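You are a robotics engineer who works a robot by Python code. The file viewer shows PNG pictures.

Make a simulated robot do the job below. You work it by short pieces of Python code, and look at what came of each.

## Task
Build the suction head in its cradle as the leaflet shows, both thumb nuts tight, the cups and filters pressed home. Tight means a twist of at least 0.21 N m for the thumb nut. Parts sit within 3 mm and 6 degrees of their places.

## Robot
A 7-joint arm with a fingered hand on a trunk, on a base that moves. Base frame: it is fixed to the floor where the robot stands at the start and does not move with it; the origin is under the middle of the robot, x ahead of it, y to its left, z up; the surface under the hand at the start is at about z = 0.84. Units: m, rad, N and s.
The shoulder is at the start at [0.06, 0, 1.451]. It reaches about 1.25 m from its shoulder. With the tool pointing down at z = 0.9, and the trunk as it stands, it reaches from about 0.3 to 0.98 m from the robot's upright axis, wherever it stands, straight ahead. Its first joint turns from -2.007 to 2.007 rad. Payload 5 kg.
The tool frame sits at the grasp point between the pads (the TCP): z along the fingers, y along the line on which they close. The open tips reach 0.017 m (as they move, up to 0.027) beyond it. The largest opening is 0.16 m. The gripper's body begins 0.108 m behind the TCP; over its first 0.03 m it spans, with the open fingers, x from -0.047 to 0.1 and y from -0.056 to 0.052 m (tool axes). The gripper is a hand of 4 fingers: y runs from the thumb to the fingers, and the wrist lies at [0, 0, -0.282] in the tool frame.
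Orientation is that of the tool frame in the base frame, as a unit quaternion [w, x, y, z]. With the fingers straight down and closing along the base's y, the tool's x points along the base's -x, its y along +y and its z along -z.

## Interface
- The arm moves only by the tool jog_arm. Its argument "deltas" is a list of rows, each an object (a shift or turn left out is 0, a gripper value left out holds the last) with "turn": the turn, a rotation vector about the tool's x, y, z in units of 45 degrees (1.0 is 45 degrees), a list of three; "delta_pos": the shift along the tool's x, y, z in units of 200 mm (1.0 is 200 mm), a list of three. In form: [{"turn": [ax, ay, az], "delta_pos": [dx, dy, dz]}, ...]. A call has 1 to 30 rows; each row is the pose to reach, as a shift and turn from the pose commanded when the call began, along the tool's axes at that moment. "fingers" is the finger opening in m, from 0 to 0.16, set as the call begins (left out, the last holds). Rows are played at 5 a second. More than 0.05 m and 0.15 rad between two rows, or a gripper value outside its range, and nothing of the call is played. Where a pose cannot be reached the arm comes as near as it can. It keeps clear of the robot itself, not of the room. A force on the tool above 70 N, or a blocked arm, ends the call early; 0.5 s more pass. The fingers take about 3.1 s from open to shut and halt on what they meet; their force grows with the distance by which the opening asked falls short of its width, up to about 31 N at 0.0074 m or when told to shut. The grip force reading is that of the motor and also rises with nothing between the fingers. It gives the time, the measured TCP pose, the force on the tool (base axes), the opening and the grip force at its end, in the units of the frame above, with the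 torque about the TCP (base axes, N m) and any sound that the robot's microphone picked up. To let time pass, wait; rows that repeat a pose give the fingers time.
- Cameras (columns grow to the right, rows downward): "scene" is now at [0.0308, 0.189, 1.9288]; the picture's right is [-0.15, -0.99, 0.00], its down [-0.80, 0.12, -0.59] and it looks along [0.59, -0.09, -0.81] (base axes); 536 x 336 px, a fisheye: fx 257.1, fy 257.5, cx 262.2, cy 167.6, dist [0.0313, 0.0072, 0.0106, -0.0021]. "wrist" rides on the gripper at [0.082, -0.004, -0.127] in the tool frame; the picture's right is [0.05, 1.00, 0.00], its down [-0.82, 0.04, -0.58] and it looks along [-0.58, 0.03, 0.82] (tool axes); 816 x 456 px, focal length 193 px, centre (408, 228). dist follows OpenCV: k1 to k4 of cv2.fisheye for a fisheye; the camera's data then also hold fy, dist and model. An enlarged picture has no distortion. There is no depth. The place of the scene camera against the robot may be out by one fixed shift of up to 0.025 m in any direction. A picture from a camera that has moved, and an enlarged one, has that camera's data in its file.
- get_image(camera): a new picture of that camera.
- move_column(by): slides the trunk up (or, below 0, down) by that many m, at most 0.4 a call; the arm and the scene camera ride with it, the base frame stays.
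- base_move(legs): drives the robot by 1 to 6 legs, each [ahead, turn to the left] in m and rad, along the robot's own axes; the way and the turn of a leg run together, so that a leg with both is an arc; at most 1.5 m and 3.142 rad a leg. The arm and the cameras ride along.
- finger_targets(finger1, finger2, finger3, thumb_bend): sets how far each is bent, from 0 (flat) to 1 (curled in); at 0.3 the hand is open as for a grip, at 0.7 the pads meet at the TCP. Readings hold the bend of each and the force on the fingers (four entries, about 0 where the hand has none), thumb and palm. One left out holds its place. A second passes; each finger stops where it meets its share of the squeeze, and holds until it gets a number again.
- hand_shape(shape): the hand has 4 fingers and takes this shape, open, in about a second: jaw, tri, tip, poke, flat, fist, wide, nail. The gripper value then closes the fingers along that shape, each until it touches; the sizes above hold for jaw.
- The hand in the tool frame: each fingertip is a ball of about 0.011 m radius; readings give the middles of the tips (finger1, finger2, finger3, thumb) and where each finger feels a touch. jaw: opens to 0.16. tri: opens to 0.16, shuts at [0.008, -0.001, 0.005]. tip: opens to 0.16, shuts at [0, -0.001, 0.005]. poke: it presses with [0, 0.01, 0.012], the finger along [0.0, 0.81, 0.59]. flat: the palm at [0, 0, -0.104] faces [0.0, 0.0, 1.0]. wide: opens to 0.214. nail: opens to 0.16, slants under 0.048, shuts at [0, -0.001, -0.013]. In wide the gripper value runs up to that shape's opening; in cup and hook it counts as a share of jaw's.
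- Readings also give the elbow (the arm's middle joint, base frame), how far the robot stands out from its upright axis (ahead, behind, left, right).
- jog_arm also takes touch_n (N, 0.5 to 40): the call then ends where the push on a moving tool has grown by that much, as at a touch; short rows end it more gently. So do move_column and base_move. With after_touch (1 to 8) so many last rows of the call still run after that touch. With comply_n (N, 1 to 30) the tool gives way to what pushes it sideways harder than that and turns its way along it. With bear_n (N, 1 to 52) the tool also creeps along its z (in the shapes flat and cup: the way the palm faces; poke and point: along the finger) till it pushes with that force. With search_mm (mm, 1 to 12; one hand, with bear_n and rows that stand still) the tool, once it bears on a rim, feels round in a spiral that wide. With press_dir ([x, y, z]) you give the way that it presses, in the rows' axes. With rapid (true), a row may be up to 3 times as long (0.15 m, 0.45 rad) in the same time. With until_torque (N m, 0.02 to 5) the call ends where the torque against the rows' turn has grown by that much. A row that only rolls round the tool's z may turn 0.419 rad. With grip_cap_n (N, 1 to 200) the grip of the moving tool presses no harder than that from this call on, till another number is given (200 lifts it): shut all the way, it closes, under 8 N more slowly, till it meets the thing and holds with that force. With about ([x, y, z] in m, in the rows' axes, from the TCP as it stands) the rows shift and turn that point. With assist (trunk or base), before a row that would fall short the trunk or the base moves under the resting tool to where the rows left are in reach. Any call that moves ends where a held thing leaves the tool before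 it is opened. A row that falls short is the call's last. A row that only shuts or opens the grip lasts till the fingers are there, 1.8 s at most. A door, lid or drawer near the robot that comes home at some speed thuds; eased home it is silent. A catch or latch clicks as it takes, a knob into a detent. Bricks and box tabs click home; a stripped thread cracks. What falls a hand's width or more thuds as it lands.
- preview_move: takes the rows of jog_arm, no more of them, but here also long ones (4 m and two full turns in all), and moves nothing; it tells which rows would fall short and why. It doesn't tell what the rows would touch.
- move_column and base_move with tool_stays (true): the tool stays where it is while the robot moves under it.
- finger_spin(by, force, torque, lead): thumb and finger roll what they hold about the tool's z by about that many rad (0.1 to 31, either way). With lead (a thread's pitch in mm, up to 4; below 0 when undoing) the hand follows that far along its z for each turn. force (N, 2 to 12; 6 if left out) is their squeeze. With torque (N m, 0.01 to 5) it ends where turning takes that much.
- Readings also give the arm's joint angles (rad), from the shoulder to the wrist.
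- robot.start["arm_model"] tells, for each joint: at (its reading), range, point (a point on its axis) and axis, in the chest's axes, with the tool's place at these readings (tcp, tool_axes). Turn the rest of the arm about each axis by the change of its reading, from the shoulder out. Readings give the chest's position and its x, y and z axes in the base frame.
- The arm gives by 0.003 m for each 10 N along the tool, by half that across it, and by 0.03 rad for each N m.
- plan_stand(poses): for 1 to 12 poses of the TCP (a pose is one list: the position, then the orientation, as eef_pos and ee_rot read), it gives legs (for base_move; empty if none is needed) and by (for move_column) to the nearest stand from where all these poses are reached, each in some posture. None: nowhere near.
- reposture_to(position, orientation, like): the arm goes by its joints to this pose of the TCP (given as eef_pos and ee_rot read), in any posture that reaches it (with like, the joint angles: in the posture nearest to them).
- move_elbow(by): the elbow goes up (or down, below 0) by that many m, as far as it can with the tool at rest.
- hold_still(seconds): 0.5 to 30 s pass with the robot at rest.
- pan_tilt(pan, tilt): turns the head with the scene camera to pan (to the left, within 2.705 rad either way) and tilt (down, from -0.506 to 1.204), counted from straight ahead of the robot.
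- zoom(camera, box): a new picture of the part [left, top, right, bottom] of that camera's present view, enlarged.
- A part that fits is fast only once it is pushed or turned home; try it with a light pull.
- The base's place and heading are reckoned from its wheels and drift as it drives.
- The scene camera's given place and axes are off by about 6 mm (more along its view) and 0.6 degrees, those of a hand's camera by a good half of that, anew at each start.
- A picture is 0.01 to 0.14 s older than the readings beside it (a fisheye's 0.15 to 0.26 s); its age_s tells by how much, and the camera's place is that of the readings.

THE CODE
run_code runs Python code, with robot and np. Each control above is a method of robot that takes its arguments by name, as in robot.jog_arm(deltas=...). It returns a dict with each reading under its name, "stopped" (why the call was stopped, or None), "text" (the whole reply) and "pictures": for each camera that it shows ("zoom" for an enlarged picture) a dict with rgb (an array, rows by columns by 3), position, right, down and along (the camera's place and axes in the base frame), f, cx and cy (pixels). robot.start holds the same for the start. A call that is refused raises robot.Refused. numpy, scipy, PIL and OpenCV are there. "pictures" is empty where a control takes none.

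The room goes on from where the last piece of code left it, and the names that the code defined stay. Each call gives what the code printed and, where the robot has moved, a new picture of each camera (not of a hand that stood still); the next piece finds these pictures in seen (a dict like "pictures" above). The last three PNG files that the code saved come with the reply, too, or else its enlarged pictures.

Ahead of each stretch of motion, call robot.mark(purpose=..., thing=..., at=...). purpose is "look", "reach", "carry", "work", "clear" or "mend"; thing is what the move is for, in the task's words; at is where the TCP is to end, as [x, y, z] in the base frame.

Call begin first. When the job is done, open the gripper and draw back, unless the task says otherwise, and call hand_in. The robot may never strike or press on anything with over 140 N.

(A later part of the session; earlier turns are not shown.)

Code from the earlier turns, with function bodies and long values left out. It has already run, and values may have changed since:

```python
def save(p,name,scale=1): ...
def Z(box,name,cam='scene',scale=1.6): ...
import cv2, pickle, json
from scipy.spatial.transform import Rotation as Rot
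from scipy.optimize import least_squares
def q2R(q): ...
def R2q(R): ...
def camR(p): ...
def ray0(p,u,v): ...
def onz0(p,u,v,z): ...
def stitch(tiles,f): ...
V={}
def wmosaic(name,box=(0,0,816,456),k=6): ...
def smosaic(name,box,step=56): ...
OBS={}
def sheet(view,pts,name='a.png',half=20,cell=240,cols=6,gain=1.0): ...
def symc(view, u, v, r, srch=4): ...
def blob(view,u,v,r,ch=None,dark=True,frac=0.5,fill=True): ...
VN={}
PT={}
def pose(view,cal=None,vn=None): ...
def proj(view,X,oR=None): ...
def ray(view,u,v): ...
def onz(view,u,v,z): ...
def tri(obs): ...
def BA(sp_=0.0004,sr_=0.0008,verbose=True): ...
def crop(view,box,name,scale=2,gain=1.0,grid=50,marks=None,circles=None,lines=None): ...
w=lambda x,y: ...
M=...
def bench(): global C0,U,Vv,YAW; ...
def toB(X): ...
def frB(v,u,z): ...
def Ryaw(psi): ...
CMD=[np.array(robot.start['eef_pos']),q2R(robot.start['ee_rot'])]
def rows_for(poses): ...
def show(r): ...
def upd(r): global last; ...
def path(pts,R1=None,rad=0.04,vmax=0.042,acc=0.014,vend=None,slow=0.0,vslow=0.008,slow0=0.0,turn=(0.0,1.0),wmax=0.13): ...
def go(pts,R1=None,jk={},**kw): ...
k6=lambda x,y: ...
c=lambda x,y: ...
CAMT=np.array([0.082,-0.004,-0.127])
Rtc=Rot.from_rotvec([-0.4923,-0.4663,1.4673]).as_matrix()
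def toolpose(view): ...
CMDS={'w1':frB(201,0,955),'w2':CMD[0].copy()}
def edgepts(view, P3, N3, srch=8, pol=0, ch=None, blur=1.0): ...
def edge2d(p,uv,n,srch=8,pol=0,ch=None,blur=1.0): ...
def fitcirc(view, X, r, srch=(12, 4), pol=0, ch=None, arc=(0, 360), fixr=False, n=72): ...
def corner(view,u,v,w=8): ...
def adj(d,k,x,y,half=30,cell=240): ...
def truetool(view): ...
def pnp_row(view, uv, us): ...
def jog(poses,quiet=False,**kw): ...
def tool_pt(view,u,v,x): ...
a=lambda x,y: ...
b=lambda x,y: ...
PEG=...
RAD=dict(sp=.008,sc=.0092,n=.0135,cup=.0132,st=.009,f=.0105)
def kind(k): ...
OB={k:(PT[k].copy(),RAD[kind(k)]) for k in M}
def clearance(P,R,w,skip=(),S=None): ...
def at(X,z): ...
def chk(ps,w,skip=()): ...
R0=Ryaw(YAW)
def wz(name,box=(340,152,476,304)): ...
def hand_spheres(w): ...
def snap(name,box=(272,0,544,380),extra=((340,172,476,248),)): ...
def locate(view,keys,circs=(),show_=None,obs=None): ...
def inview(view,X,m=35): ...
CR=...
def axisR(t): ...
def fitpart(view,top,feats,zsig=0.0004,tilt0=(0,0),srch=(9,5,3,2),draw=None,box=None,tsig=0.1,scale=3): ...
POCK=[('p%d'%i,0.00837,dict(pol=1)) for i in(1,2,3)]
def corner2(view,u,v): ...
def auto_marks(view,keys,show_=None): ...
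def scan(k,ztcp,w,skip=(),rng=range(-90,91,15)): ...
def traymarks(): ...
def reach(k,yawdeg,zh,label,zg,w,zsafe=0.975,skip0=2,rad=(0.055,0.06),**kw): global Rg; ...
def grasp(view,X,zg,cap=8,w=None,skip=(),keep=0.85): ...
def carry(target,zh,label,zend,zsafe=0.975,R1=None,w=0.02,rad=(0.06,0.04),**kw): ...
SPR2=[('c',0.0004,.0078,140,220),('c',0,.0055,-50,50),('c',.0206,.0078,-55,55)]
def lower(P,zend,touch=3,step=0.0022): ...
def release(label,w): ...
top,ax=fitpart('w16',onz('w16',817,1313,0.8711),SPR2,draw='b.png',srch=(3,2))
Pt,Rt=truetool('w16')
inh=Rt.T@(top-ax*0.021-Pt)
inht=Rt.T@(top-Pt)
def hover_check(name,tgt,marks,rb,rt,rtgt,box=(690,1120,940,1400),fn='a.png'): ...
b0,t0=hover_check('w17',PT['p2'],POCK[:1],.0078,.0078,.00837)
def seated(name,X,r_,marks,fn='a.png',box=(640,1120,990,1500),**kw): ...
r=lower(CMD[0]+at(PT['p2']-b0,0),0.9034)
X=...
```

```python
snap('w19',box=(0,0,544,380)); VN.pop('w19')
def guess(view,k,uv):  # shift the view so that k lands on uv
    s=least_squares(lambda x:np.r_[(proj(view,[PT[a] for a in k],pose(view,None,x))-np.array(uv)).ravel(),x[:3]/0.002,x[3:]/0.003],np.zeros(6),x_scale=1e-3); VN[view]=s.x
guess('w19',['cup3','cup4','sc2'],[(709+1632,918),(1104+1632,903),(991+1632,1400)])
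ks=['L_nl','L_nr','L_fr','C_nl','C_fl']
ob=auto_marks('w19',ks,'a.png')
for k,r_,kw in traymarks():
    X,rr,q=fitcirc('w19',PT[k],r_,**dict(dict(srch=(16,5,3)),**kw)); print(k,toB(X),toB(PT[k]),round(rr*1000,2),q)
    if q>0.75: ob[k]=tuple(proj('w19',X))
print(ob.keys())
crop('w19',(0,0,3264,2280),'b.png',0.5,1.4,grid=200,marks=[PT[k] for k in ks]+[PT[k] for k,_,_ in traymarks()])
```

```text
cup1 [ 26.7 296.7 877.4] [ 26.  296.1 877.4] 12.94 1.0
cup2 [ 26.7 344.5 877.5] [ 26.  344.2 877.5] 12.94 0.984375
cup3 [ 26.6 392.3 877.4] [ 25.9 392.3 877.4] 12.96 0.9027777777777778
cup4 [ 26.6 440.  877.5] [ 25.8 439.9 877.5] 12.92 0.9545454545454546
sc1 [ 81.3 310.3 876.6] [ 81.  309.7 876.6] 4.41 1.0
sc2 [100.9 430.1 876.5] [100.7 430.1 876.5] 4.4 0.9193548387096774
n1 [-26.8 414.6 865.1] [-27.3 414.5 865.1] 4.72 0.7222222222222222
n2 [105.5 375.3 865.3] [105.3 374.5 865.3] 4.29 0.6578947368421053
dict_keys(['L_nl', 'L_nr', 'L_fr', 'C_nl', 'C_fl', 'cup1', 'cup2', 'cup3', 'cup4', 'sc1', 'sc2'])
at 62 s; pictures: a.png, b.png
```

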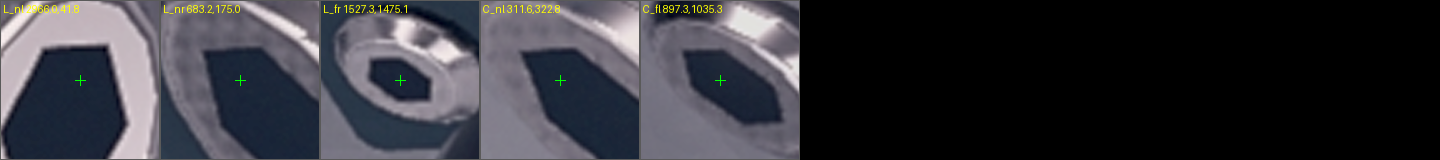

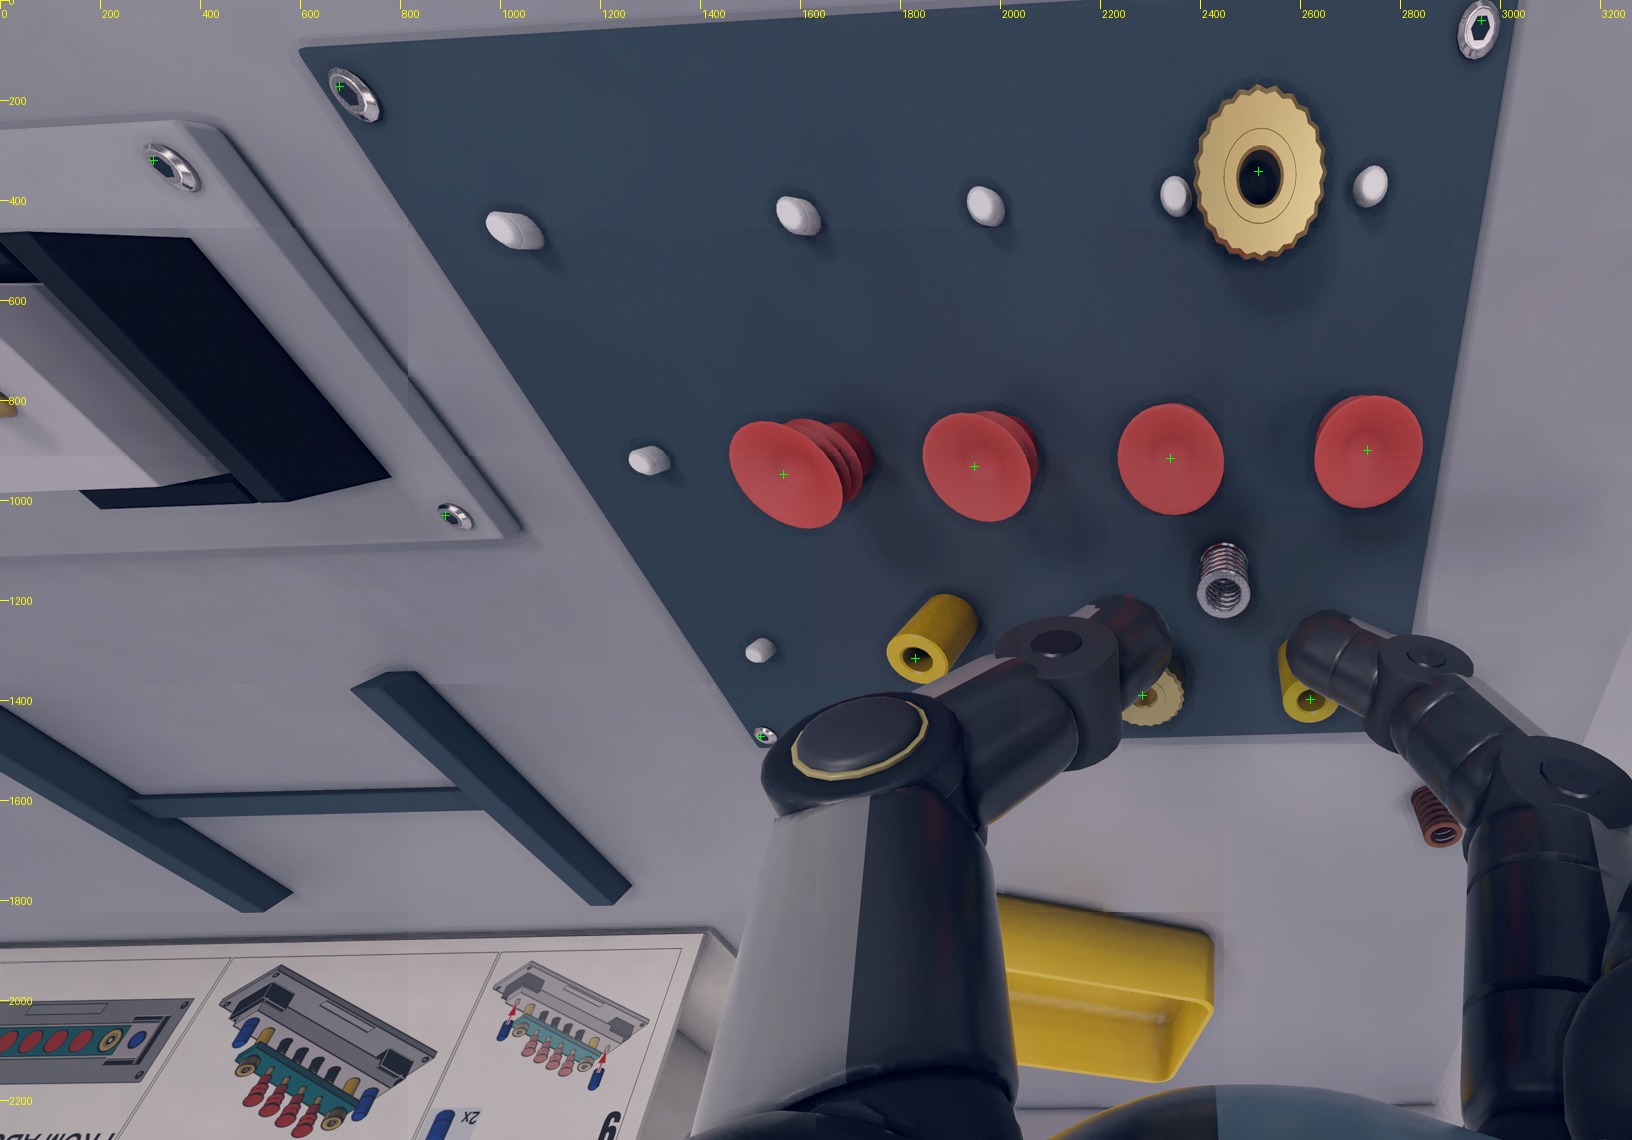

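```python
def hexmark(view,k):
    X=PT[k]; u,v=proj(view,X); ring=proj(view,X+0.002*np.array([[1,0,0],[0,1,0],[-1,0,0],[0,-1,0]])); s=np.abs(ring-[u,v]).max(); s=max(s,6)
    W=int(2*s+22); im=V[view]['rgb']
    pad=cv2.copyMakeBorder(im,200,200,200,200,cv2.BORDER_REPLICATE)[int(v)+200-W:int(v)+201+W,int(u)+200-W:int(u)+201+W].astype(np.float32).mean(2)
    g=cv2.GaussianBlur(pad,(0,0),max(1.5,s/4)); ring=cv2.GaussianBlur(pad,(0,0),s*0.9); yy,xx=np.mgrid[-W:W+1,-W:W+1]
    sc=(ring-g)*np.exp(-(xx**2+yy**2)/(2*(10+s/2)**2)); j,i=np.unravel_index(sc.argmax(),sc.shape); c=(int(u)-W+i+.5,int(v)-W+j+.5)
    for _ in range(2): c=blob(view,*c,int(min(1.5*s+4,c[1]-1,c[0]-1)),frac=0.25)
    return c
def auto_marks(view,keys,show_=None):
    out={}
    for k in keys:
        try: out[k]=corner2(view,*proj(view,PT[k])) if k.startswith('lab') else hexmark(view,k)
        except Exception as e: pass
    if show_: sheet(view,out,show_,half=40,cell=160,cols=9,gain=1.3)
    return out
ob.update(auto_marks('w19',ks,'a.png'))
for k,v in ob.items(): OBS['w19',k]=v
for k in('cup3','cup4','sc2'): OBS['s0',k],OBS['w0',k]=M[k]
for vw,cc in(('w15',traymarks()),('w16',traymarks()),('w11',traymarks()),('w7',POCK),('w14',POCK[:2]),('w18',POCK[:1])):
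    o_=locate(vw,CR,cc)
    for k,v in o_.items():
        if np.linalg.norm(proj(vw,PT[k])-v)<(2.5 if vw=='w11' else 1.0) and k not in('n1','n2'): OBS[vw,k]=v
# average the two independent pose readings of each picture
def avgpose(name):
    p=V[name]
    if p['cam']!='wrist' or p.get('avg'): return
    Pc,Rc=toolpose(name); Rm=Rot.from_matrix([Rc,p['R']]).mean().as_matrix(); Pm=(Pc+p['P'])/2; Rcam=Rm@Rtc
    p.update(position=Pm+Rm@CAMT,right=Rcam[:,0],down=Rcam[:,1],along=Rcam[:,2],avg=True)
ws=[n for n in V if V[n]['cam']=='wrist']
print('mount',np.mean([V[n]['R'].T@(V[n]['position']-V[n]['P']) for n in ws],0),np.std([V[n]['R'].T@(V[n]['position']-V[n]['P']) for n in ws],0),np.mean([Rot.from_matrix(V[n]['R'].T@camR(V[n])).as_rotvec() for n in ws],0))
print(np.array([V[n]['R'].T@(V[n]['position']-V[n]['P']) for n in ws])*1000)
```

```text
w15 marks {'L_nr': 32.1, 'cup1': 0.1, 'cup2': 0.6, 'cup3': 0.2, 'sc1': 0.1, 'n1': 0.2} | tool-cmd [ 1.4  2.  -1.3] [ 2.2 -0.9  2.2]
w16 marks {'L_nr': 12.9, 'cup1': 0.1, 'cup2': 0.8, 'cup3': 0.4, 'sc1': 0.3, 'n1': 0.2} | tool-cmd [ 1.7  2.2 -0.1] [ 1.5 -1.   2.3]
w11 marks {'lab_nl': 21.3, 'lab_fl': 27.9, 'lab_nr': 0.2, 'lab_fr': 23.9, 'C_nl': 1.6, 'C_fl': 1.5, 'L_nr': 17.8, 'L_fr': 12.3, 'cup1': 0.2, 'sc1': 1.5} | tool-cmd [ 1.7  0.5 -1.4] [2.6 4.2 6.7]
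w7 marks {'lab_nl': 0.2, 'lab_fl': 0.4, 'lab_nr': 0.3, 'lab_fr': 0.3, 'C_nr': 0.0, 'C_fr': 0.2, 'R_nl': 0.1, 'R_fl': 0.1, 'R_nr': 0.2, 'R_fr': 15.3, 'p1': 0.3, 'p2': 0.3, 'p3': 0.1} | tool-cmd [ 0.8 -0.6 -0.2] [ 3.2  1.7 -1.2]
w14 marks {'lab_nl': 0.1, 'lab_fl': 0.2, 'lab_nr': 4.6, 'lab_fr': 13.4, 'C_nr': 0.1, 'C_fr': 0.2, 'R_nl': 0.1, 'R_fl': 0.1, 'p1': 0.2, 'p2': 0.1} | tool-cmd [0.6 0.2 0.2] [ 3.8 -2.1  1.8]
w18 marks {'lab_nl': 0.1, 'lab_fl': 0.3, 'lab_nr': 37.0, 'lab_fr': 0.1, 'C_nr': 0.1, 'C_fr': 0.1, 'R_nl': 0.0, 'R_fl': 0.1, 'p1': 0.4} | tool-cmd [ 0.7 -0.   0.5] [-0.5 -0.8 -0.6]
mount [ 0.0825 -0.0041 -0.1271] [0.001 0.001 0.001] [-0.4908 -0.4665  1.4675]
[[  81.2      -3.5    -126.    ]
 [  80.6474   -5.495  -126.743 ]
 [  82.3375   -2.7104 -126.4   ]
 [  83.5431   -3.7152 -128.2303]
 [  82.7373   -4.3015 -126.5283]
 [  83.4486   -2.3246 -127.3318]
 [  82.8544   -3.1139 -128.0037]
 [  84.5506   -3.9592 -127.6625]
 [  82.6821   -4.221  -124.7676]
 [  82.5216   -3.7515 -127.6682]
 [  82.5216   -3.7515 -127.6682]
 [  83.8138   -4.611  -129.2178]
 [  82.3192   -4.9825 -128.1207]
 [  79.8102   -5.0416 -125.5564]
 [  82.6123   -5.2447 -127.0412]
 [  82.4759   -5.3438 -127.2642]
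 [  81.572    -5.9026 -126.9631]
 [  83.1053   -4.5141 -127.3414]
 [  82.2678   -3.5245 -125.536 ]
 [  82.0848   -2.8571 -127.6625]]
at 62 s; pictures: a.png
```

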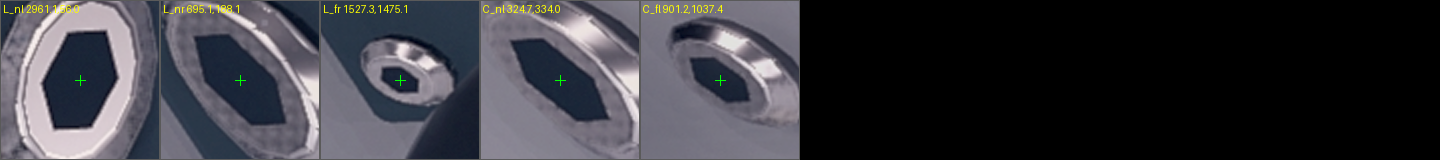

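```python
for k in [k for k in OBS if k[0]=='w11']: OBS.pop(k)
Rtc=Rot.from_rotvec([-0.4908,-0.4665,1.4675]).as_matrix(); CAMT=np.array([0.0823,-0.0041,-0.127])
keep={n:pose(n) for n in ws}
for n in ws:
    avgpose(n); VN[n]=np.zeros(6); o,R=pose(n); VN[n]=np.r_[keep[n][0]-o,Rot.from_matrix(keep[n][1]@R.T).as_rotvec()]
_snap=snap
def snap(name,**kw):
    q=_snap(name,**kw); avgpose(name); VN.pop(name,None); return q
oldB={k:toB(v) for k,v in PT.items()}; oldC0=C0.copy(); inBA={k for _,k in OBS}; zold=PT['C_fl'][2]
BA(sp_=0.0005,sr_=0.0014); bench(); R0=Ryaw(YAW); print((C0-oldC0)*1000,np.degrees(YAW)); dz=PT['C_fl'][2]-zold; print('dz',dz)
for k in('p1','p4','cup1','cup4','sc1','sc2','L_fl','R_nl','P1','P6'): print(k,toB(PT[k]),oldB[k])
for vw in('w2','w4','w5','w7','w14','w15','w16','w18','w19'):
    P_,R_=truetool(vw); print(vw,toB(P_-CMDS[vw]+C0),np.round(Rot.from_matrix(R_@V[vw].get('cmdR',R0).T).as_rotvec()*1000,1))
```

```text
cost 25.99048884273273
wrist [-1.1447  2.5111  1.4131  4.6309 -3.8809 -4.278 ] sd [0.2374 1.7968 2.5229 0.625  0.8401 0.9011]
scene [-1.6868  6.9059 15.1335 -5.6776  3.3302 -9.9334] sd [1.5252 2.445  2.6663 1.8682 1.7841 1.566 ]
s0 vn [ 0.0031  0.0014 -0.0165 -0.2063  0.1983  0.1492] rms 0.19 worst sc2 0.4
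w0 vn [-0.1797 -0.2393  0.3492 -0.2064  0.1867 -0.6136] rms 0.26 worst cup4 0.6
w1 vn [ 0.0358  0.8085 -0.1406  1.154   0.1758  0.538 ] rms 0.20 worst b0_nr 0.4
w14 vn [-0.1352  0.8318  0.5033  0.0466 -0.0804 -0.0892] rms 0.15 worst p2 0.2
w15 vn [-0.8644 -0.1682  0.0672 -0.2385  0.829  -0.2906] rms 0.08 worst sc1 0.1
w16 vn [ 0.1588  0.1725 -0.1166  0.1685 -0.1679  0.3717] rms 0.11 worst cup2 0.1
w18 vn [-0.4569  0.2386  0.0707  0.8992  0.1727 -0.3461] rms 0.17 worst lab_fl 0.3
w19 vn [ 0.3048 -0.2958  0.3967 -0.0915 -0.5861  0.5727] rms 0.17 worst sc1 0.3
w2 vn [ 0.0275 -0.245  -0.2326 -0.2519 -0.5358  0.6036] rms 0.17 worst lab_nl 0.3
w3 vn [ 0.016  -0.1281 -0.1081  0.295   0.3234 -0.0551] rms 0.17 worst lab_fl 0.2
w4 vn [ 0.319  -0.0359  0.1083 -0.2937 -0.4866  0.1728] rms 0.18 worst p4 0.3
w5 vn [ 0.3092 -0.1218 -0.6285  0.3302  0.3518  0.2717] rms 0.20 worst L_fr 0.3
w7 vn [ 0.2585 -0.5292 -0.2804 -0.6747  0.2749 -1.1074] rms 0.15 worst p2 0.2
[-0.9277 -1.2716  0.    ] -16.96047244973111
dz 0.00017458149590621197
p1 [  0.5  54.5 885.2] [  0.6  54.5 885.3]
p4 [  0.5 -53.5 885.3] [  0.5 -53.5 885.3]
cup1 [ 26.  296.1 877.6] [ 26.  296.1 877.4]
cup4 [ 26.  440.  877.7] [ 25.8 439.9 877.5]
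sc1 [ 81.  309.6 876.7] [ 81.  309.7 876.6]
sc2 [100.7 430.  876.7] [100.7 430.1 876.5]
L_fl [130.  460.2 851.6] [130.1 460.4 851.4]
R_nl [ -49.  -224.   851.6] [ -49.  -224.1  851.4]
P1 [ 162.9 -210.6  851.4] [ 163.  -210.6  851.2]
P6 [ 162.8 -402.6  851.4] [ 162.9 -402.6  851.2]
w2 [ 0.1 -0.9 -0.6] [-0.1 -0.4 -1.4]
w4 [ 1.3 -0.2 -0.2] [-0.   1.5 -2. ]
w5 [ 1.2  0.2 -0.5] [-0.6  2.4 -1.6]
w7 [ 1.4 -1.3 -0.1] [ 2.   0.2 -0.8]
w14 [ 1.1 -0.6  0.2] [ 2.3 -2.5  2.2]
w15 [ 0.4 -0.7 -1.1] [ 2.4 -0.3  1.9]
w16 [ 0.8 -0.4 -0. ] [ 2.7 -1.2  1.5]
w18 [ 1.1 -0.8  0.4] [-2.3 -0.9 -0.1]
w19 [2.1 0.3 0.5] [ 0.4 -1.2 -0.3]
at 62 s; pictures: none, as the robot has not moved
```

```python
oldYAW=np.radians(-17.2); 
# old frame axes from the stored old bench coordinates
A=np.array([[*oldB[k][:2],1] for k in inBA]); 
for k in PT:
    if k not in inBA: PT[k]=frB(*oldB[k])+[0,0,dz]
a=lambda x,y:(60+x/3.4,370+y/3.4); b=lambda x,y:(2100+x/2,1150+y/2)
zp=0.8556
PEG=[onz('s0',*a(*q),zp) for q in[(1152,799),(833,756),(628,727),(424,699),(219,671),(1213,584),(1283,335),(1051,304)]]+[onz('s0',1010+467/3.4,430+896/3.4,zp),onz('s0',1010+873/3.4,430+951/3.4,zp)]
for k in list(OB):
    if k in M: OB[k]=(PT[k].copy(),RAD[kind(k)])
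for i,x in enumerate(PEG): OB['peg%d'%i]=(x,0.004)
for s,n in((1,'L'),(-1,'R')):
    PT['stud'+n]=frB(0.5,0.5+96*s,934.5); PT['nip'+n]=frB(0.5,0.5+134*s,895.2)
    OB['stud'+n]=(PT['stud'+n],0.004); OB['nip'+n]=(PT['nip'+n],0.004)
for i in(2,3,4): OB['sp_p%d'%i]=(at(PT['p%d'%i],0.9013),0.008)
for vw,uv in(('w16',(816.5,1313.5)),('w7',(818,1319.5)),('w13',(833,1330))):
    if vw=='w13': locate(vw,CR,POCK[:2])
    Pt,Rt=truetool(vw); z={'w16':0.8713,'w7':0.9124,'w13':0.9092}[vw]; print(vw,Rt.T@(onz(vw,*uv,z)-Pt)*1000)
X,rr,q=fitcirc('w19',PT['spC'],0.0078,srch=(7,3)); print(toB(X),toB(PT['spC']),rr,q)
for k in('n1','n2'):
    Y,rr,q=fitcirc('w19' if k=='n1' else 'w5',PT[k],0.0045,srch=(7,3),pol=1); print(k,toB(Y),toB(PT[k]),rr,q)
```

```text
w16 [-1.5736 -1.5277  0.8634]
w7 [-2.2751 -1.2922  0.5233]
w13 marks {'lab_nl': 0.3, 'lab_fl': 0.1, 'lab_nr': 8.3, 'lab_fr': 16.8, 'C_nr': 0.1, 'C_fr': 0.1, 'R_nl': 0.1, 'R_fl': 0.2, 'R_nr': 0.2, 'p1': 0.2, 'p2': 0.1} | tool-cmd [ 0.9 -0.8 -0.6] [ 2.7  0.  -1.8]
w13 [-3.6182  0.7556  0.2393]
[ 65.2 403.4 871.1] [ 65.1 403.6 871.1] 0.007740990658439892 0.9444444444444444
n1 [-27.3 414.6 865.3] [-27.3 414.5 865.3] 0.004969674996436244 1.0
n2 [105.  374.3 865.5] [105.3 374.5 865.5] 0.004459387991434443 0.8676470588235294
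at 62 s; pictures: none, as the robot has not moved
```

```python
PINCH=np.array([-0.0006,-0.001,0]); Rg=Ryaw(YAW+np.radians(85))
STATIC=Vv*0.0011-U*0.0004
def grasp(view,X,zg,cap=8,keep=0.6):
    Pt,Rt=truetool(view); off=(Pt-CMDS[view])*keep+STATIC*(1-keep); off[2]=0
    g=at(X,zg)-Rg@PINCH-off; print('grasp shift',toB(g-at(CMDS[view],zg)+C0))
    ps=path([g],Rg,vmax=0.015,acc=0.008); jog(ps,quiet=True)
    r=jog([(g,Rg)],fingers=0.0,grip_cap_n=cap); return r
r=grasp('w19',X,0.8722); OB.pop('spC'); print(r['fingertips'])
snap('w20'); locate('w20',CR,traymarks())
crop('w20',(620,1100,1020,1480),'a.png',2.6,1.5,grid=50,circles=[(X,0.0078),(X-[0,0,0.021],0.0078)])
```

```text
grasp shift [-4.1 -0.4  0. ]
t 65.2 stop None | B [ 63.7 402.8 872.4] cmd [ 63.  404.4 872.2] rot err [ 0.   0.  -5.2] | F [-0.2, -0.1, -0.2] T [-0.01, 0.0, 0.0] w 0.0131 gf 7.3 [0.0, 4.6, 0.0, 0.0, 4.8, 0.0]
    mean force: [-0.01, 0.08, -0.09]
    touch: [-, [-0.0022, 0.0069, 0.0071], -, [-0.0001, -0.0091, 0.0033]]
    joints allow a turn about the tool's z of: [4.189, -2.793]
[[0.0297, 0.1191, -0.0099], [-0.0002, 0.0157, 0.0066], [-0.0299, 0.1192, -0.0105], [0.0002, -0.0175, 0.0039]]
w20 marks {'L_nl': 0.2, 'L_fl': 22.7, 'cup2': 0.3, 'cup3': 0.3, 'cup4': 0.1, 'sc2': 0.6, 'n1': 5.7, 'n2': 1.3} | tool-cmd [1.4 0.2 0.3] [ 1.  -1.1 -3.8]
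at 65 s; pictures: scene, wrist, a.png
```

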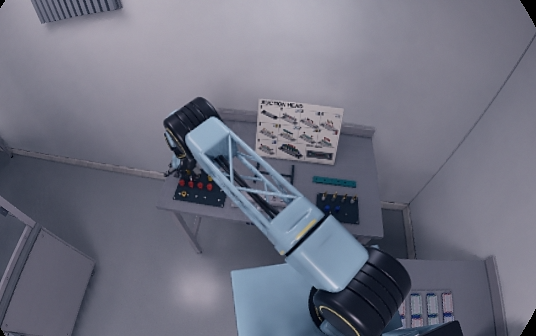

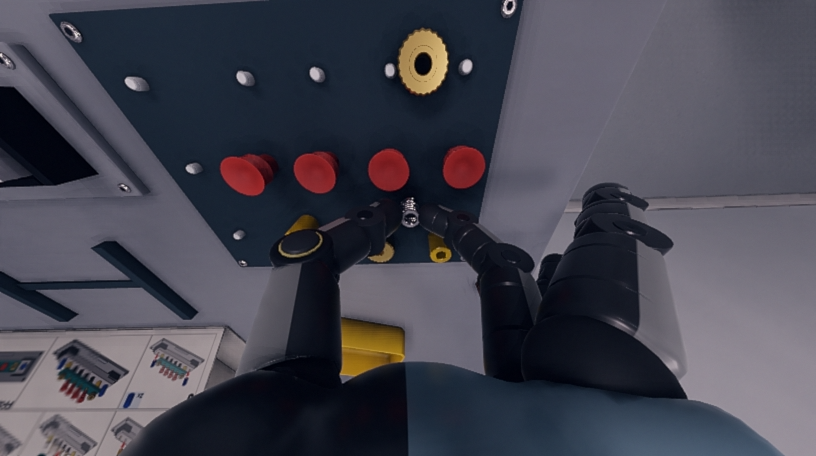

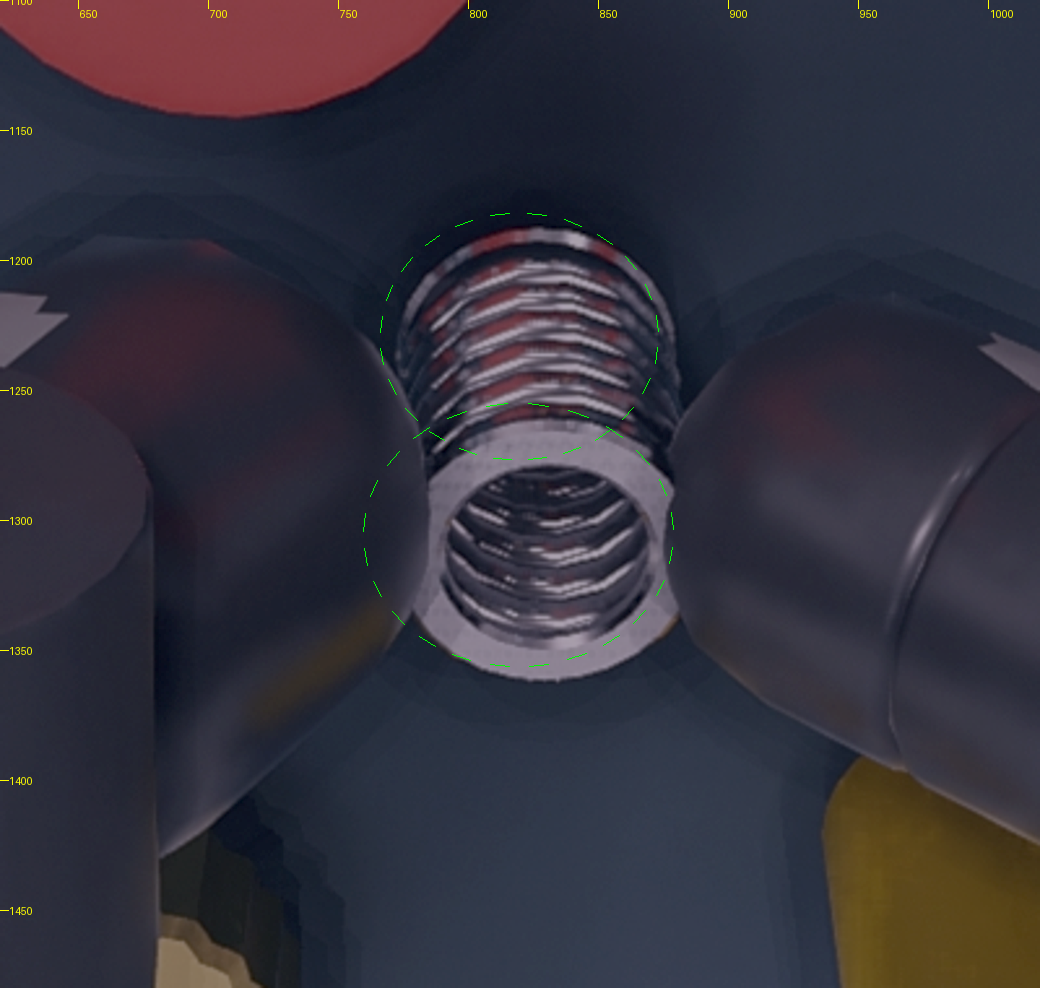

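```python
PINCH=np.array([0.0001,-0.0004,0])
top,ax=fitpart('w20',onz('w20',830,1313,0.8711),SPR2,srch=(3,2))
Pt,Rt=truetool('w20'); inh=Rt.T@(top-ax*0.021-Pt); inht=Rt.T@(top-Pt); print(inh)
carry(PT['p1']-at(R0@inh,0)-STATIC,0.910,'spring 4',0.903,rad=(0.06,0.03))
b0,t0=hover_check('w21',PT['p1'],[],.0078,.0078,.00837)
```

```text
top [ 66.3 404.8 871.2] lean of axis (away,left) deg [1.2 1.5] inliers 1.00
[-0.0015 -0.0003  0.0222]
20 rows, clearance (np.float64(7.8), 'bar', 18)
t 69.6 stop None | B [  0.5  55.5 909.4] cmd [ -0.3  56.3 910. ] rot err [-4.  2.  5.] | F [0.0, 0.1, -0.7] T [0.0, -0.02, 0.03] w 0.012 gf 8.3 [0.0, 6.3, 0.1, 0.0, 6.4, 0.0]
    touch: [-, [-0.0008, 0.0069, 0.0062], -, [-0.0014, -0.0066, 0.0042]]
    joints allow a turn about the tool's z of: [3.665, -4.712]
w21 marks {'lab_nl': 0.4, 'lab_fl': 0.2, 'lab_nr': 0.4, 'lab_fr': 0.2, 'C_nr': 0.2, 'C_fr': 0.1, 'C_nl': 0.4, 'C_fl': 0.3, 'R_nl': 0.2, 'R_fl': 0.2} | tool-cmd [0.4 0.  0.3] [-3.   2.8  5.1]
foot [ -0.2  54.8 888.1] target [  0.5  54.5 885.2]
at 70 s; pictures: scene, wrist, a.png
```

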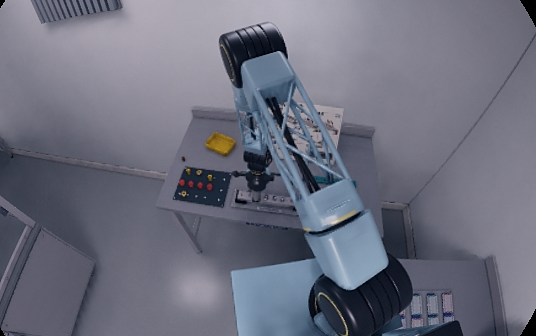

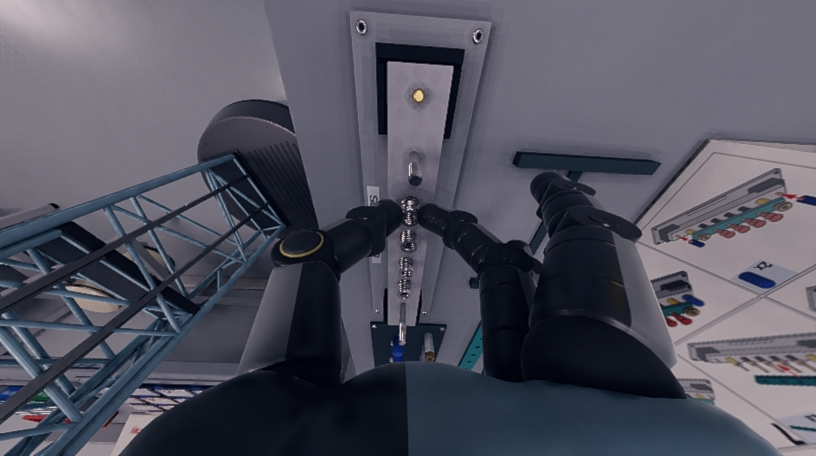

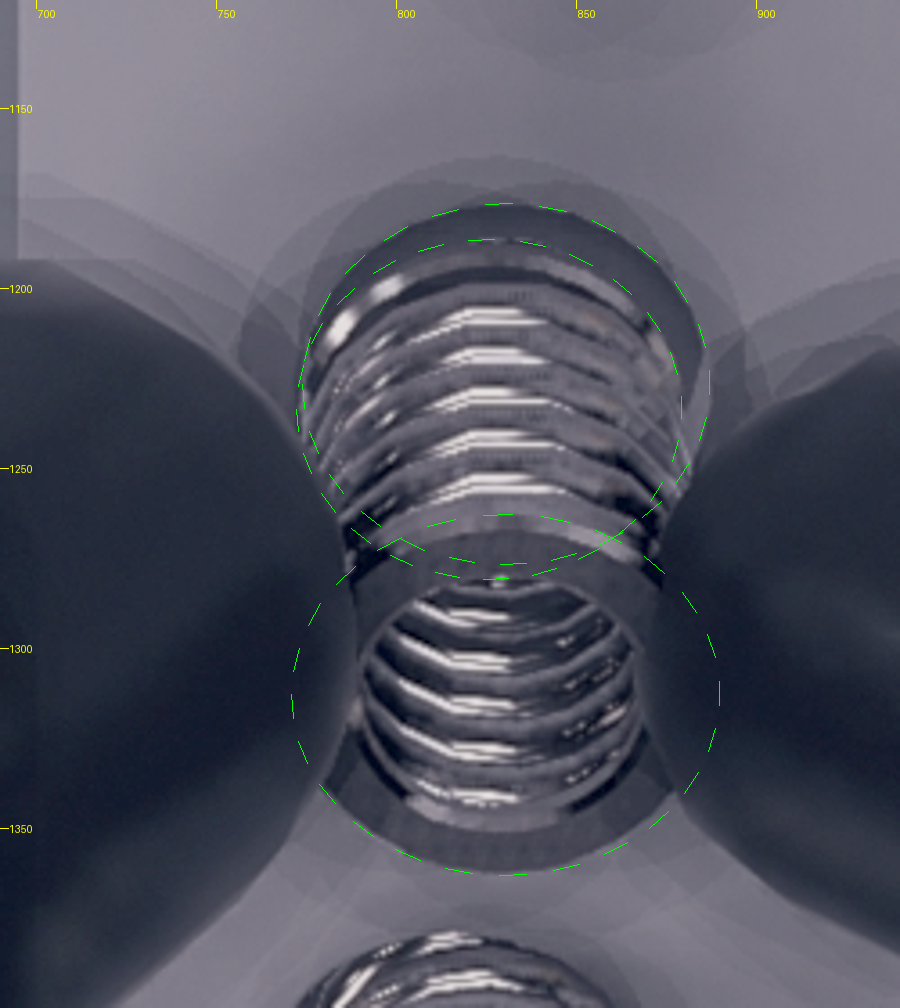

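```python
r=lower(CMD[0]+Vv*0.0004-U*0.0001,0.9034)
assert not r['stopped']
release('spring 4',0.032); OB['sp_p1']=(at(PT['p1'],0.9013),0.008)
seated('w22',at(PT['p1'],0.9011),0.0078,[],box=(640,1120,990,1800))
Z([308,180,364,220],'b.png',scale=2)
X=tri({'s0':M['st1'][0],'w0':M['st1'][1]})[0]; print(toB(X))
crop('w7',(840,1740,1120,2160),'c.png',2.8,1.6,grid=50,circles=[(X,0.004),(at(X,0.892),0.009),(at(X,0.884),0.009),(at(X,0.8497),0.009)])
```

```text
t 70.9 stop None | B [  0.2  56.  903.4] cmd [  0.1  56.2 903.4] rot err [-4.  2.  5.] | F [0.2, -0.5, -0.3] T [0.01, 0.0, -0.01] w 0.012 gf 8.0 [0.0, 6.3, 0.1, 0.0, 6.5, 0.0]
    touch: [-, [-0.0006, 0.0072, 0.0056], -, [-0.0008, -0.0071, 0.0043]]
    joints allow a turn about the tool's z of: [3.665, -4.712]
w22 marks {'lab_nl': 0.3, 'lab_fl': 0.2, 'lab_nr': 0.3, 'lab_fr': 0.2, 'C_nr': 0.1, 'C_fr': 0.1, 'C_nl': 0.4, 'C_fl': 0.3, 'R_nl': 0.0, 'R_fl': 0.1} | tool-cmd [ 0.2 -0.4  0.3] [-2.1  2.3  5.3]
seated? [  0.6  54.1 901.1] [  0.5  54.5 901.1] 8.1 0.4722222222222222
[  55.4 -248.   919.5]
at 73 s; pictures: scene, wrist, a.png, b.png, c.png
```

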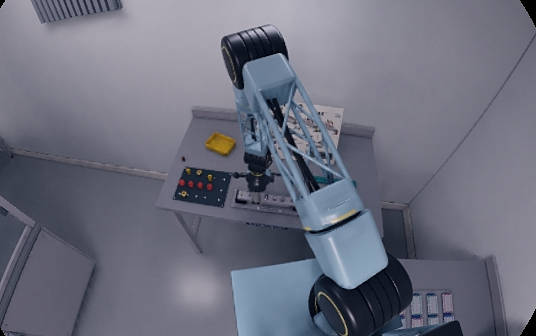

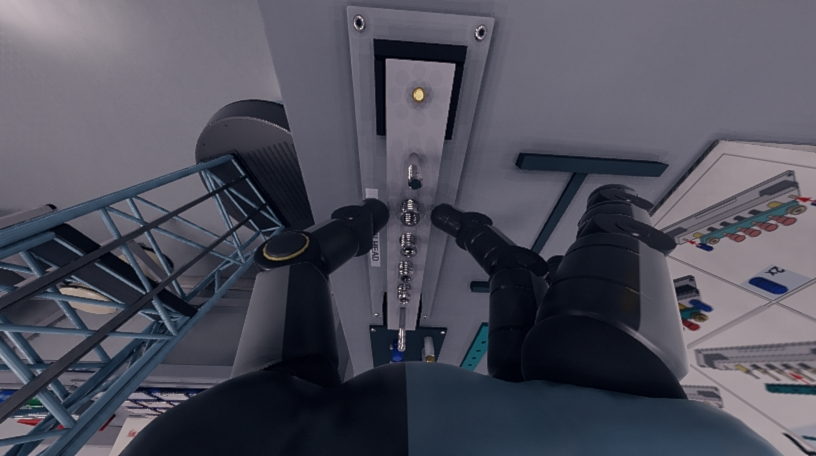

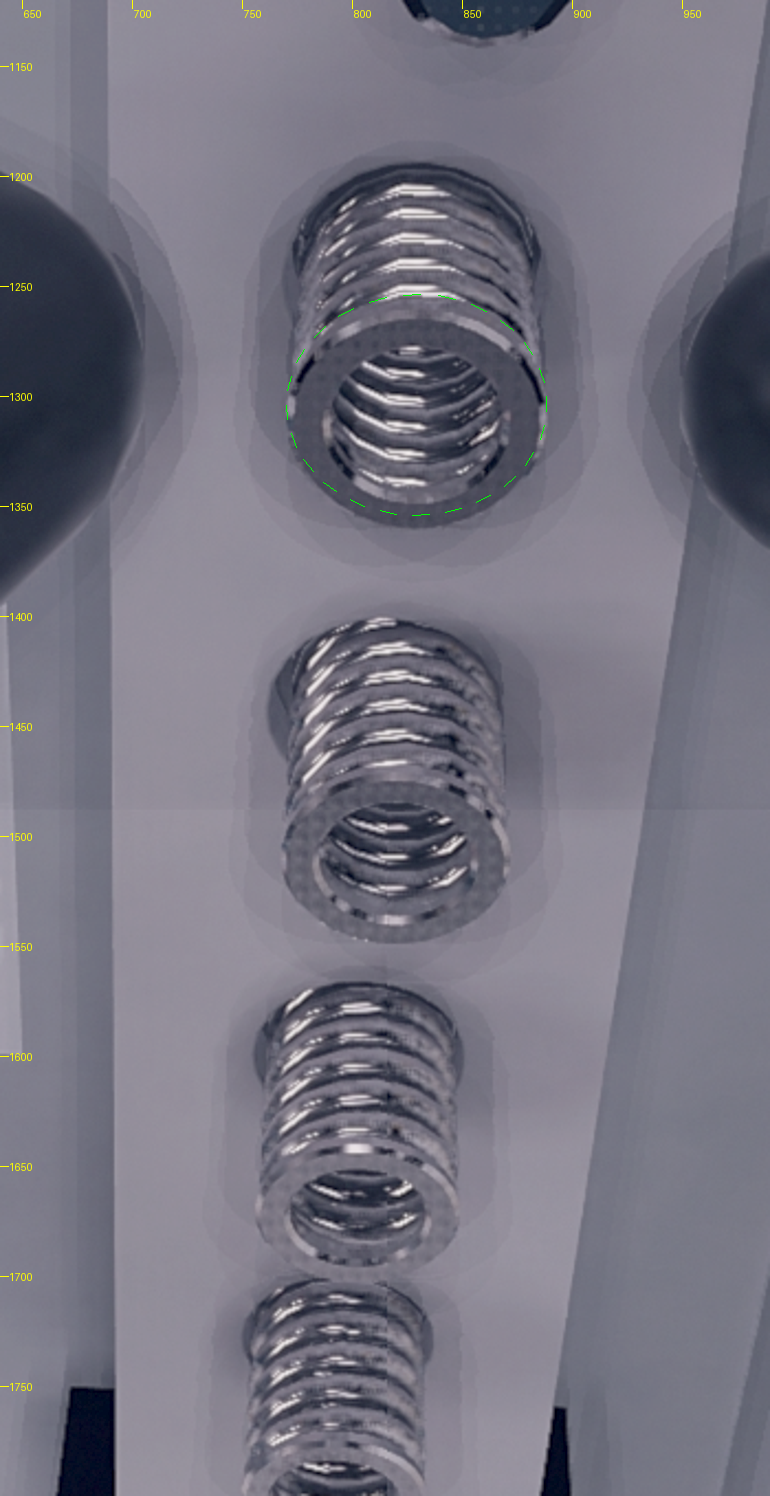

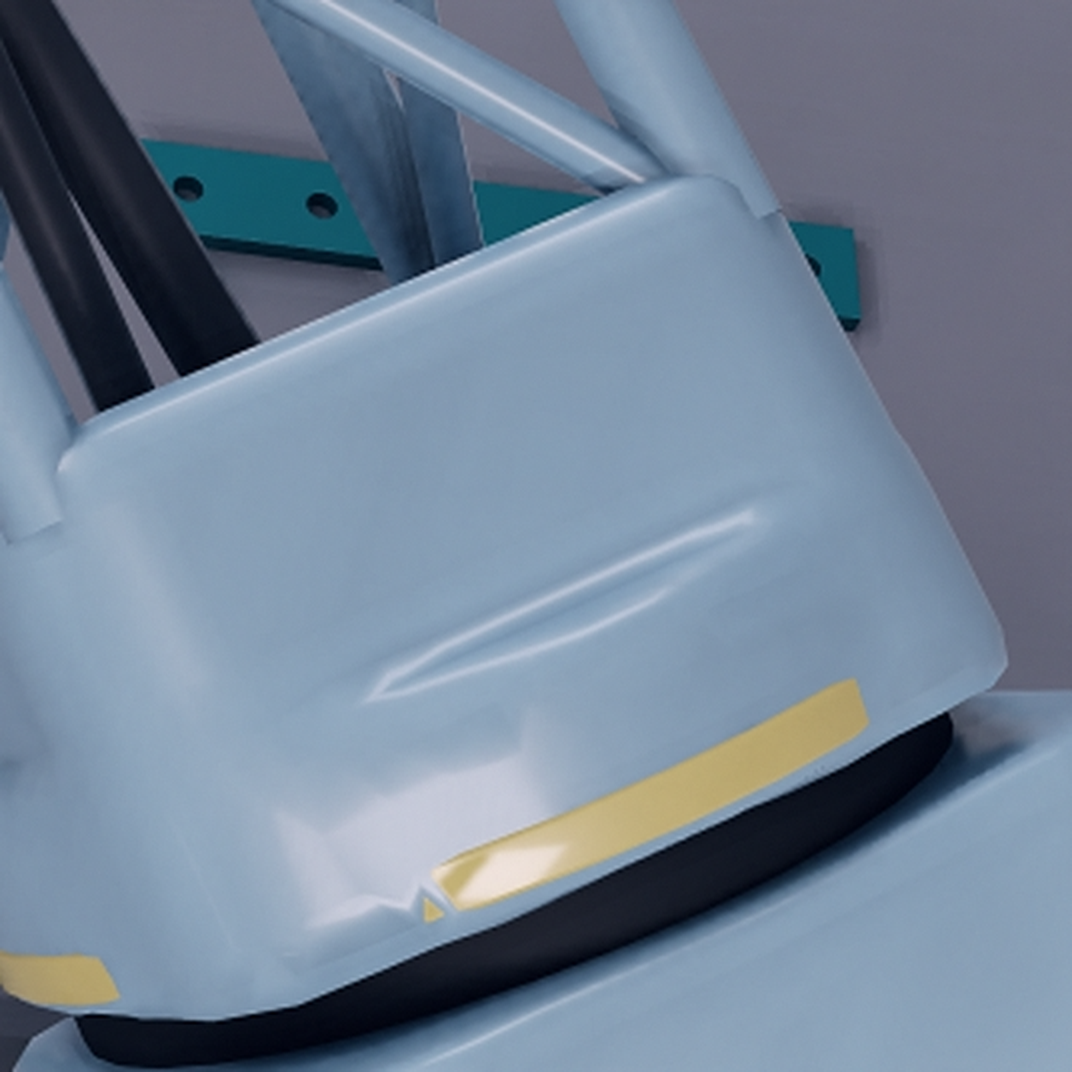

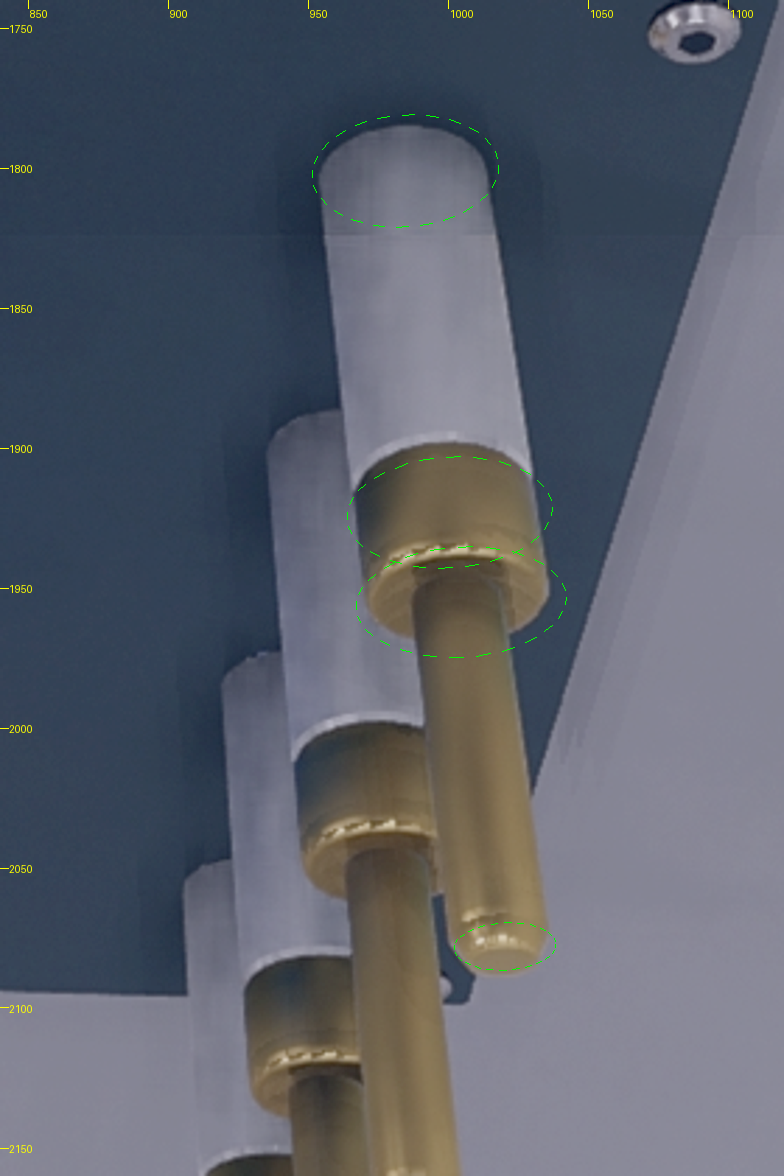

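```python
for k in('st1','st2','st3','st4','f1','f2'):
    PT[k]=tri({'s0':M[k][0],'w0':M[k][1]})[0]
for i in range(4):
    k='st%d'%(i+1); PT[k]=frB(55.6,-248-48*i,920); OB[k]=(PT[k],0.004); OB[k+'c']=(at(PT[k],0.892),0.008); OB['hold%d'%(i+1)]=(at(PT[k],0.882),0.0083)
for k in('f1','f2'): OB[k]=(PT[k],0.0105)
reach('st1',0,0.925,'stem 1',0.893,0.03,zsafe=0.968,rad=(0.035,0.04))
snap('w23'); locate('w23',CR)
crop('w23',(500,800,1200,1800),'a.png',1.2,1.5,grid=50,circles=[(PT['st1'],0.004),(at(PT['st1'],0.892),0.008),(at(PT['st1'],0.882),0.008),(at(PT['st1'],0.8497),0.008),(PT['f1'],0.01)])
```

```text
13 rows, clearance (np.float64(3.0), 'st1', 10)
Traceback (most recent call last):
  File "code51", line 7, in <module>
    reach('st1',0,0.925,'stem 1',0.893,0.03,zsafe=0.968,rad=(0.035,0.04))
    ~~~~~^^^^^^^^^^^^^^^^^^^^^^^^^^^^^^^^^^^^^^^^^^^^^^^^^^^^^^^^^^^^^^^^
  File "code36", line 11, in reach
    c=chk(ps[skip0:],w); print(len(ps),'rows, clearance',c); assert c[0]>3
                                                                    ^^^^^^
AssertionError
at 73 s; pictures: none, as the robot has not moved
```

```python
def reach(k,yawdeg,zh,label,zg,w,zsafe=0.975,skip0=2,rad=(0.055,0.06),skip=(),**kw):
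    global Rg
    Rg=Ryaw(YAW+np.radians(yawdeg)); h=at(PT[k],zh)-STATIC
    ps=path([at(CMD[0],zsafe),at(h,zsafe),h],Rg,rad=list(rad),**dict(dict(vmax=0.04,acc=0.011,turn=(0.12,0.88)),**kw))
    c=chk(ps[skip0:],w+0.006,skip); print(len(ps),'rows, clearance',c); assert c[0]>3
    robot.mark(purpose='reach',thing=label,at=at(h,zg).tolist())
    return jog(ps,fingers=w)
reach('st1',0,0.925,'stem 1',0.893,0.03,zsafe=0.972,rad=(0.045,0.035))
snap('w23'); locate('w23',CR)
crop('w23',(500,800,1200,1800),'a.png',1.2,1.5,grid=50,circles=[(PT['st1'],0.004),(at(PT['st1'],0.892),0.008),(at(PT['st1'],0.882),0.008),(at(PT['st1'],0.8497),0.008),(PT['f1'],0.01)])
```

```text
14 rows, clearance (np.float64(4.9), 'st1', 11)
t 76.0 stop None | B [  54.8 -247.8  925.6] cmd [  54.5 -247.6  925. ] rot err [-1.2  1.6 -0.6] | F [-0.3, -0.4, 1.1] T [0.03, -0.01, -0.01] w 0.0301 gf 0.0 [0.0, 0.1, 0.0, 0.0, 0.1, 0.0]
    joints allow a turn about the tool's z of: [4.189, -4.189]
w23 marks {'C_nr': 0.2, 'C_fr': 0.5, 'R_nl': 0.1, 'R_fl': 0.9, 'R_nr': 0.1, 'R_fr': 0.4} | tool-cmd [0.2 0.1 0.9] [ 1.5  0.9 -0.8]
at 76 s; pictures: scene, wrist, a.png
```

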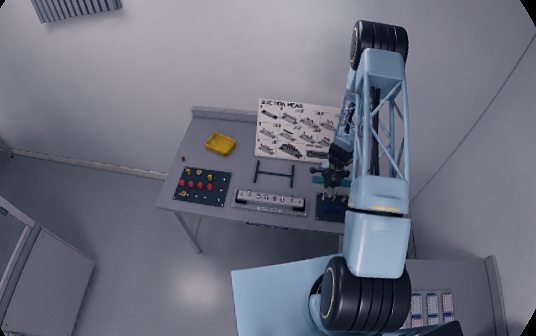

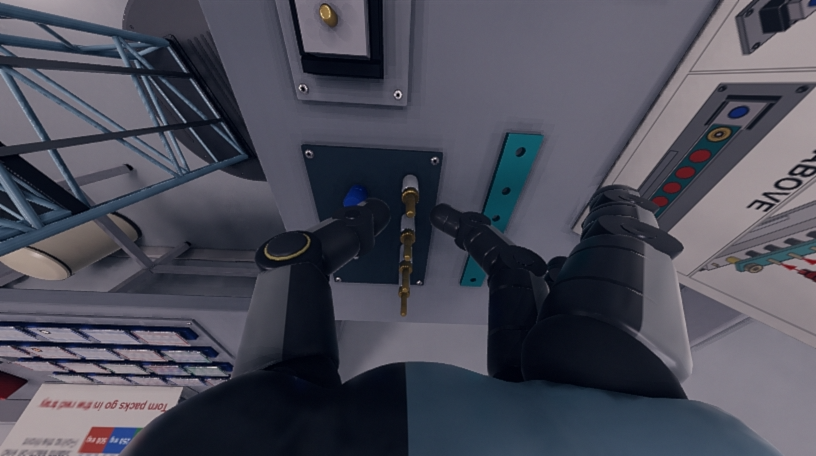

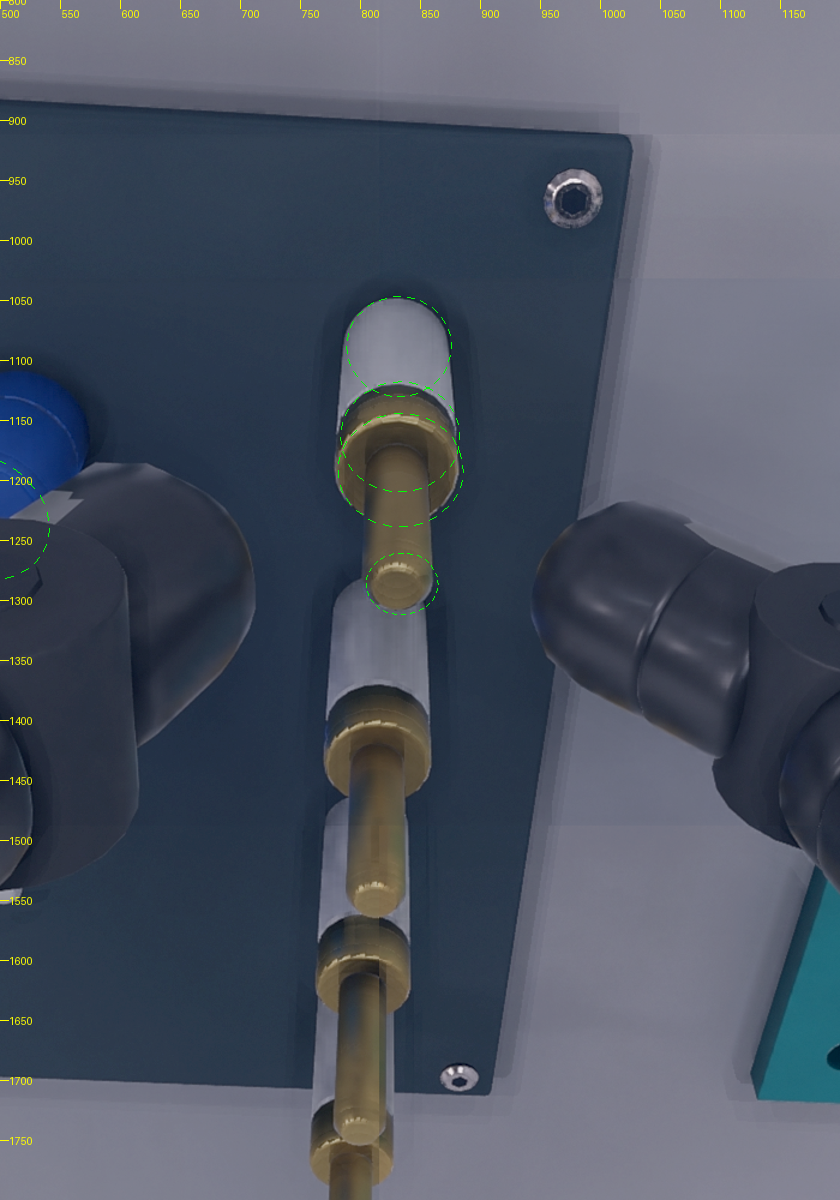

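```python
YEL=dict(ch=(1,0,-1),pol=-1)
X,e=tri({'w23':(831,1289),'w7':(1019,2081.5),'w0':M['st1'][1]}); print(toB(X),e)
STEM=[('c',0.001,.0038,120,240,YEL),('s',0.003,0.012,.0038,1,YEL),('s',0.003,0.012,.0038,-1,YEL),('c',0.0293,.0078,90,140,YEL),('c',0.0293,.0078,220,270,YEL),('c',0.038,.0078,-70,70,dict(pol=1))]
top,ax=fitpart('w23',X,STEM,draw='a.png',srch=(5,3,2),tsig=0.02)
top,ax=fitpart('w7',X,STEM[:5]+[('c',0.038,.0078,-70,70,dict(pol=1))],draw='b.png',srch=(5,3,2),tsig=0.02)
```

```text
[  55.1 -248.1  920.2] [np.float64(0.07), np.float64(0.11), np.float64(0.17)]
top [  55.2 -247.8  920.3] lean of axis (away,left) deg [0.3 0.3] inliers 0.88
top [  53.5 -240.8  923.9] lean of axis (away,left) deg [-0.4  1.1] inliers 0.86
at 76 s; pictures: a.png, b.png
```

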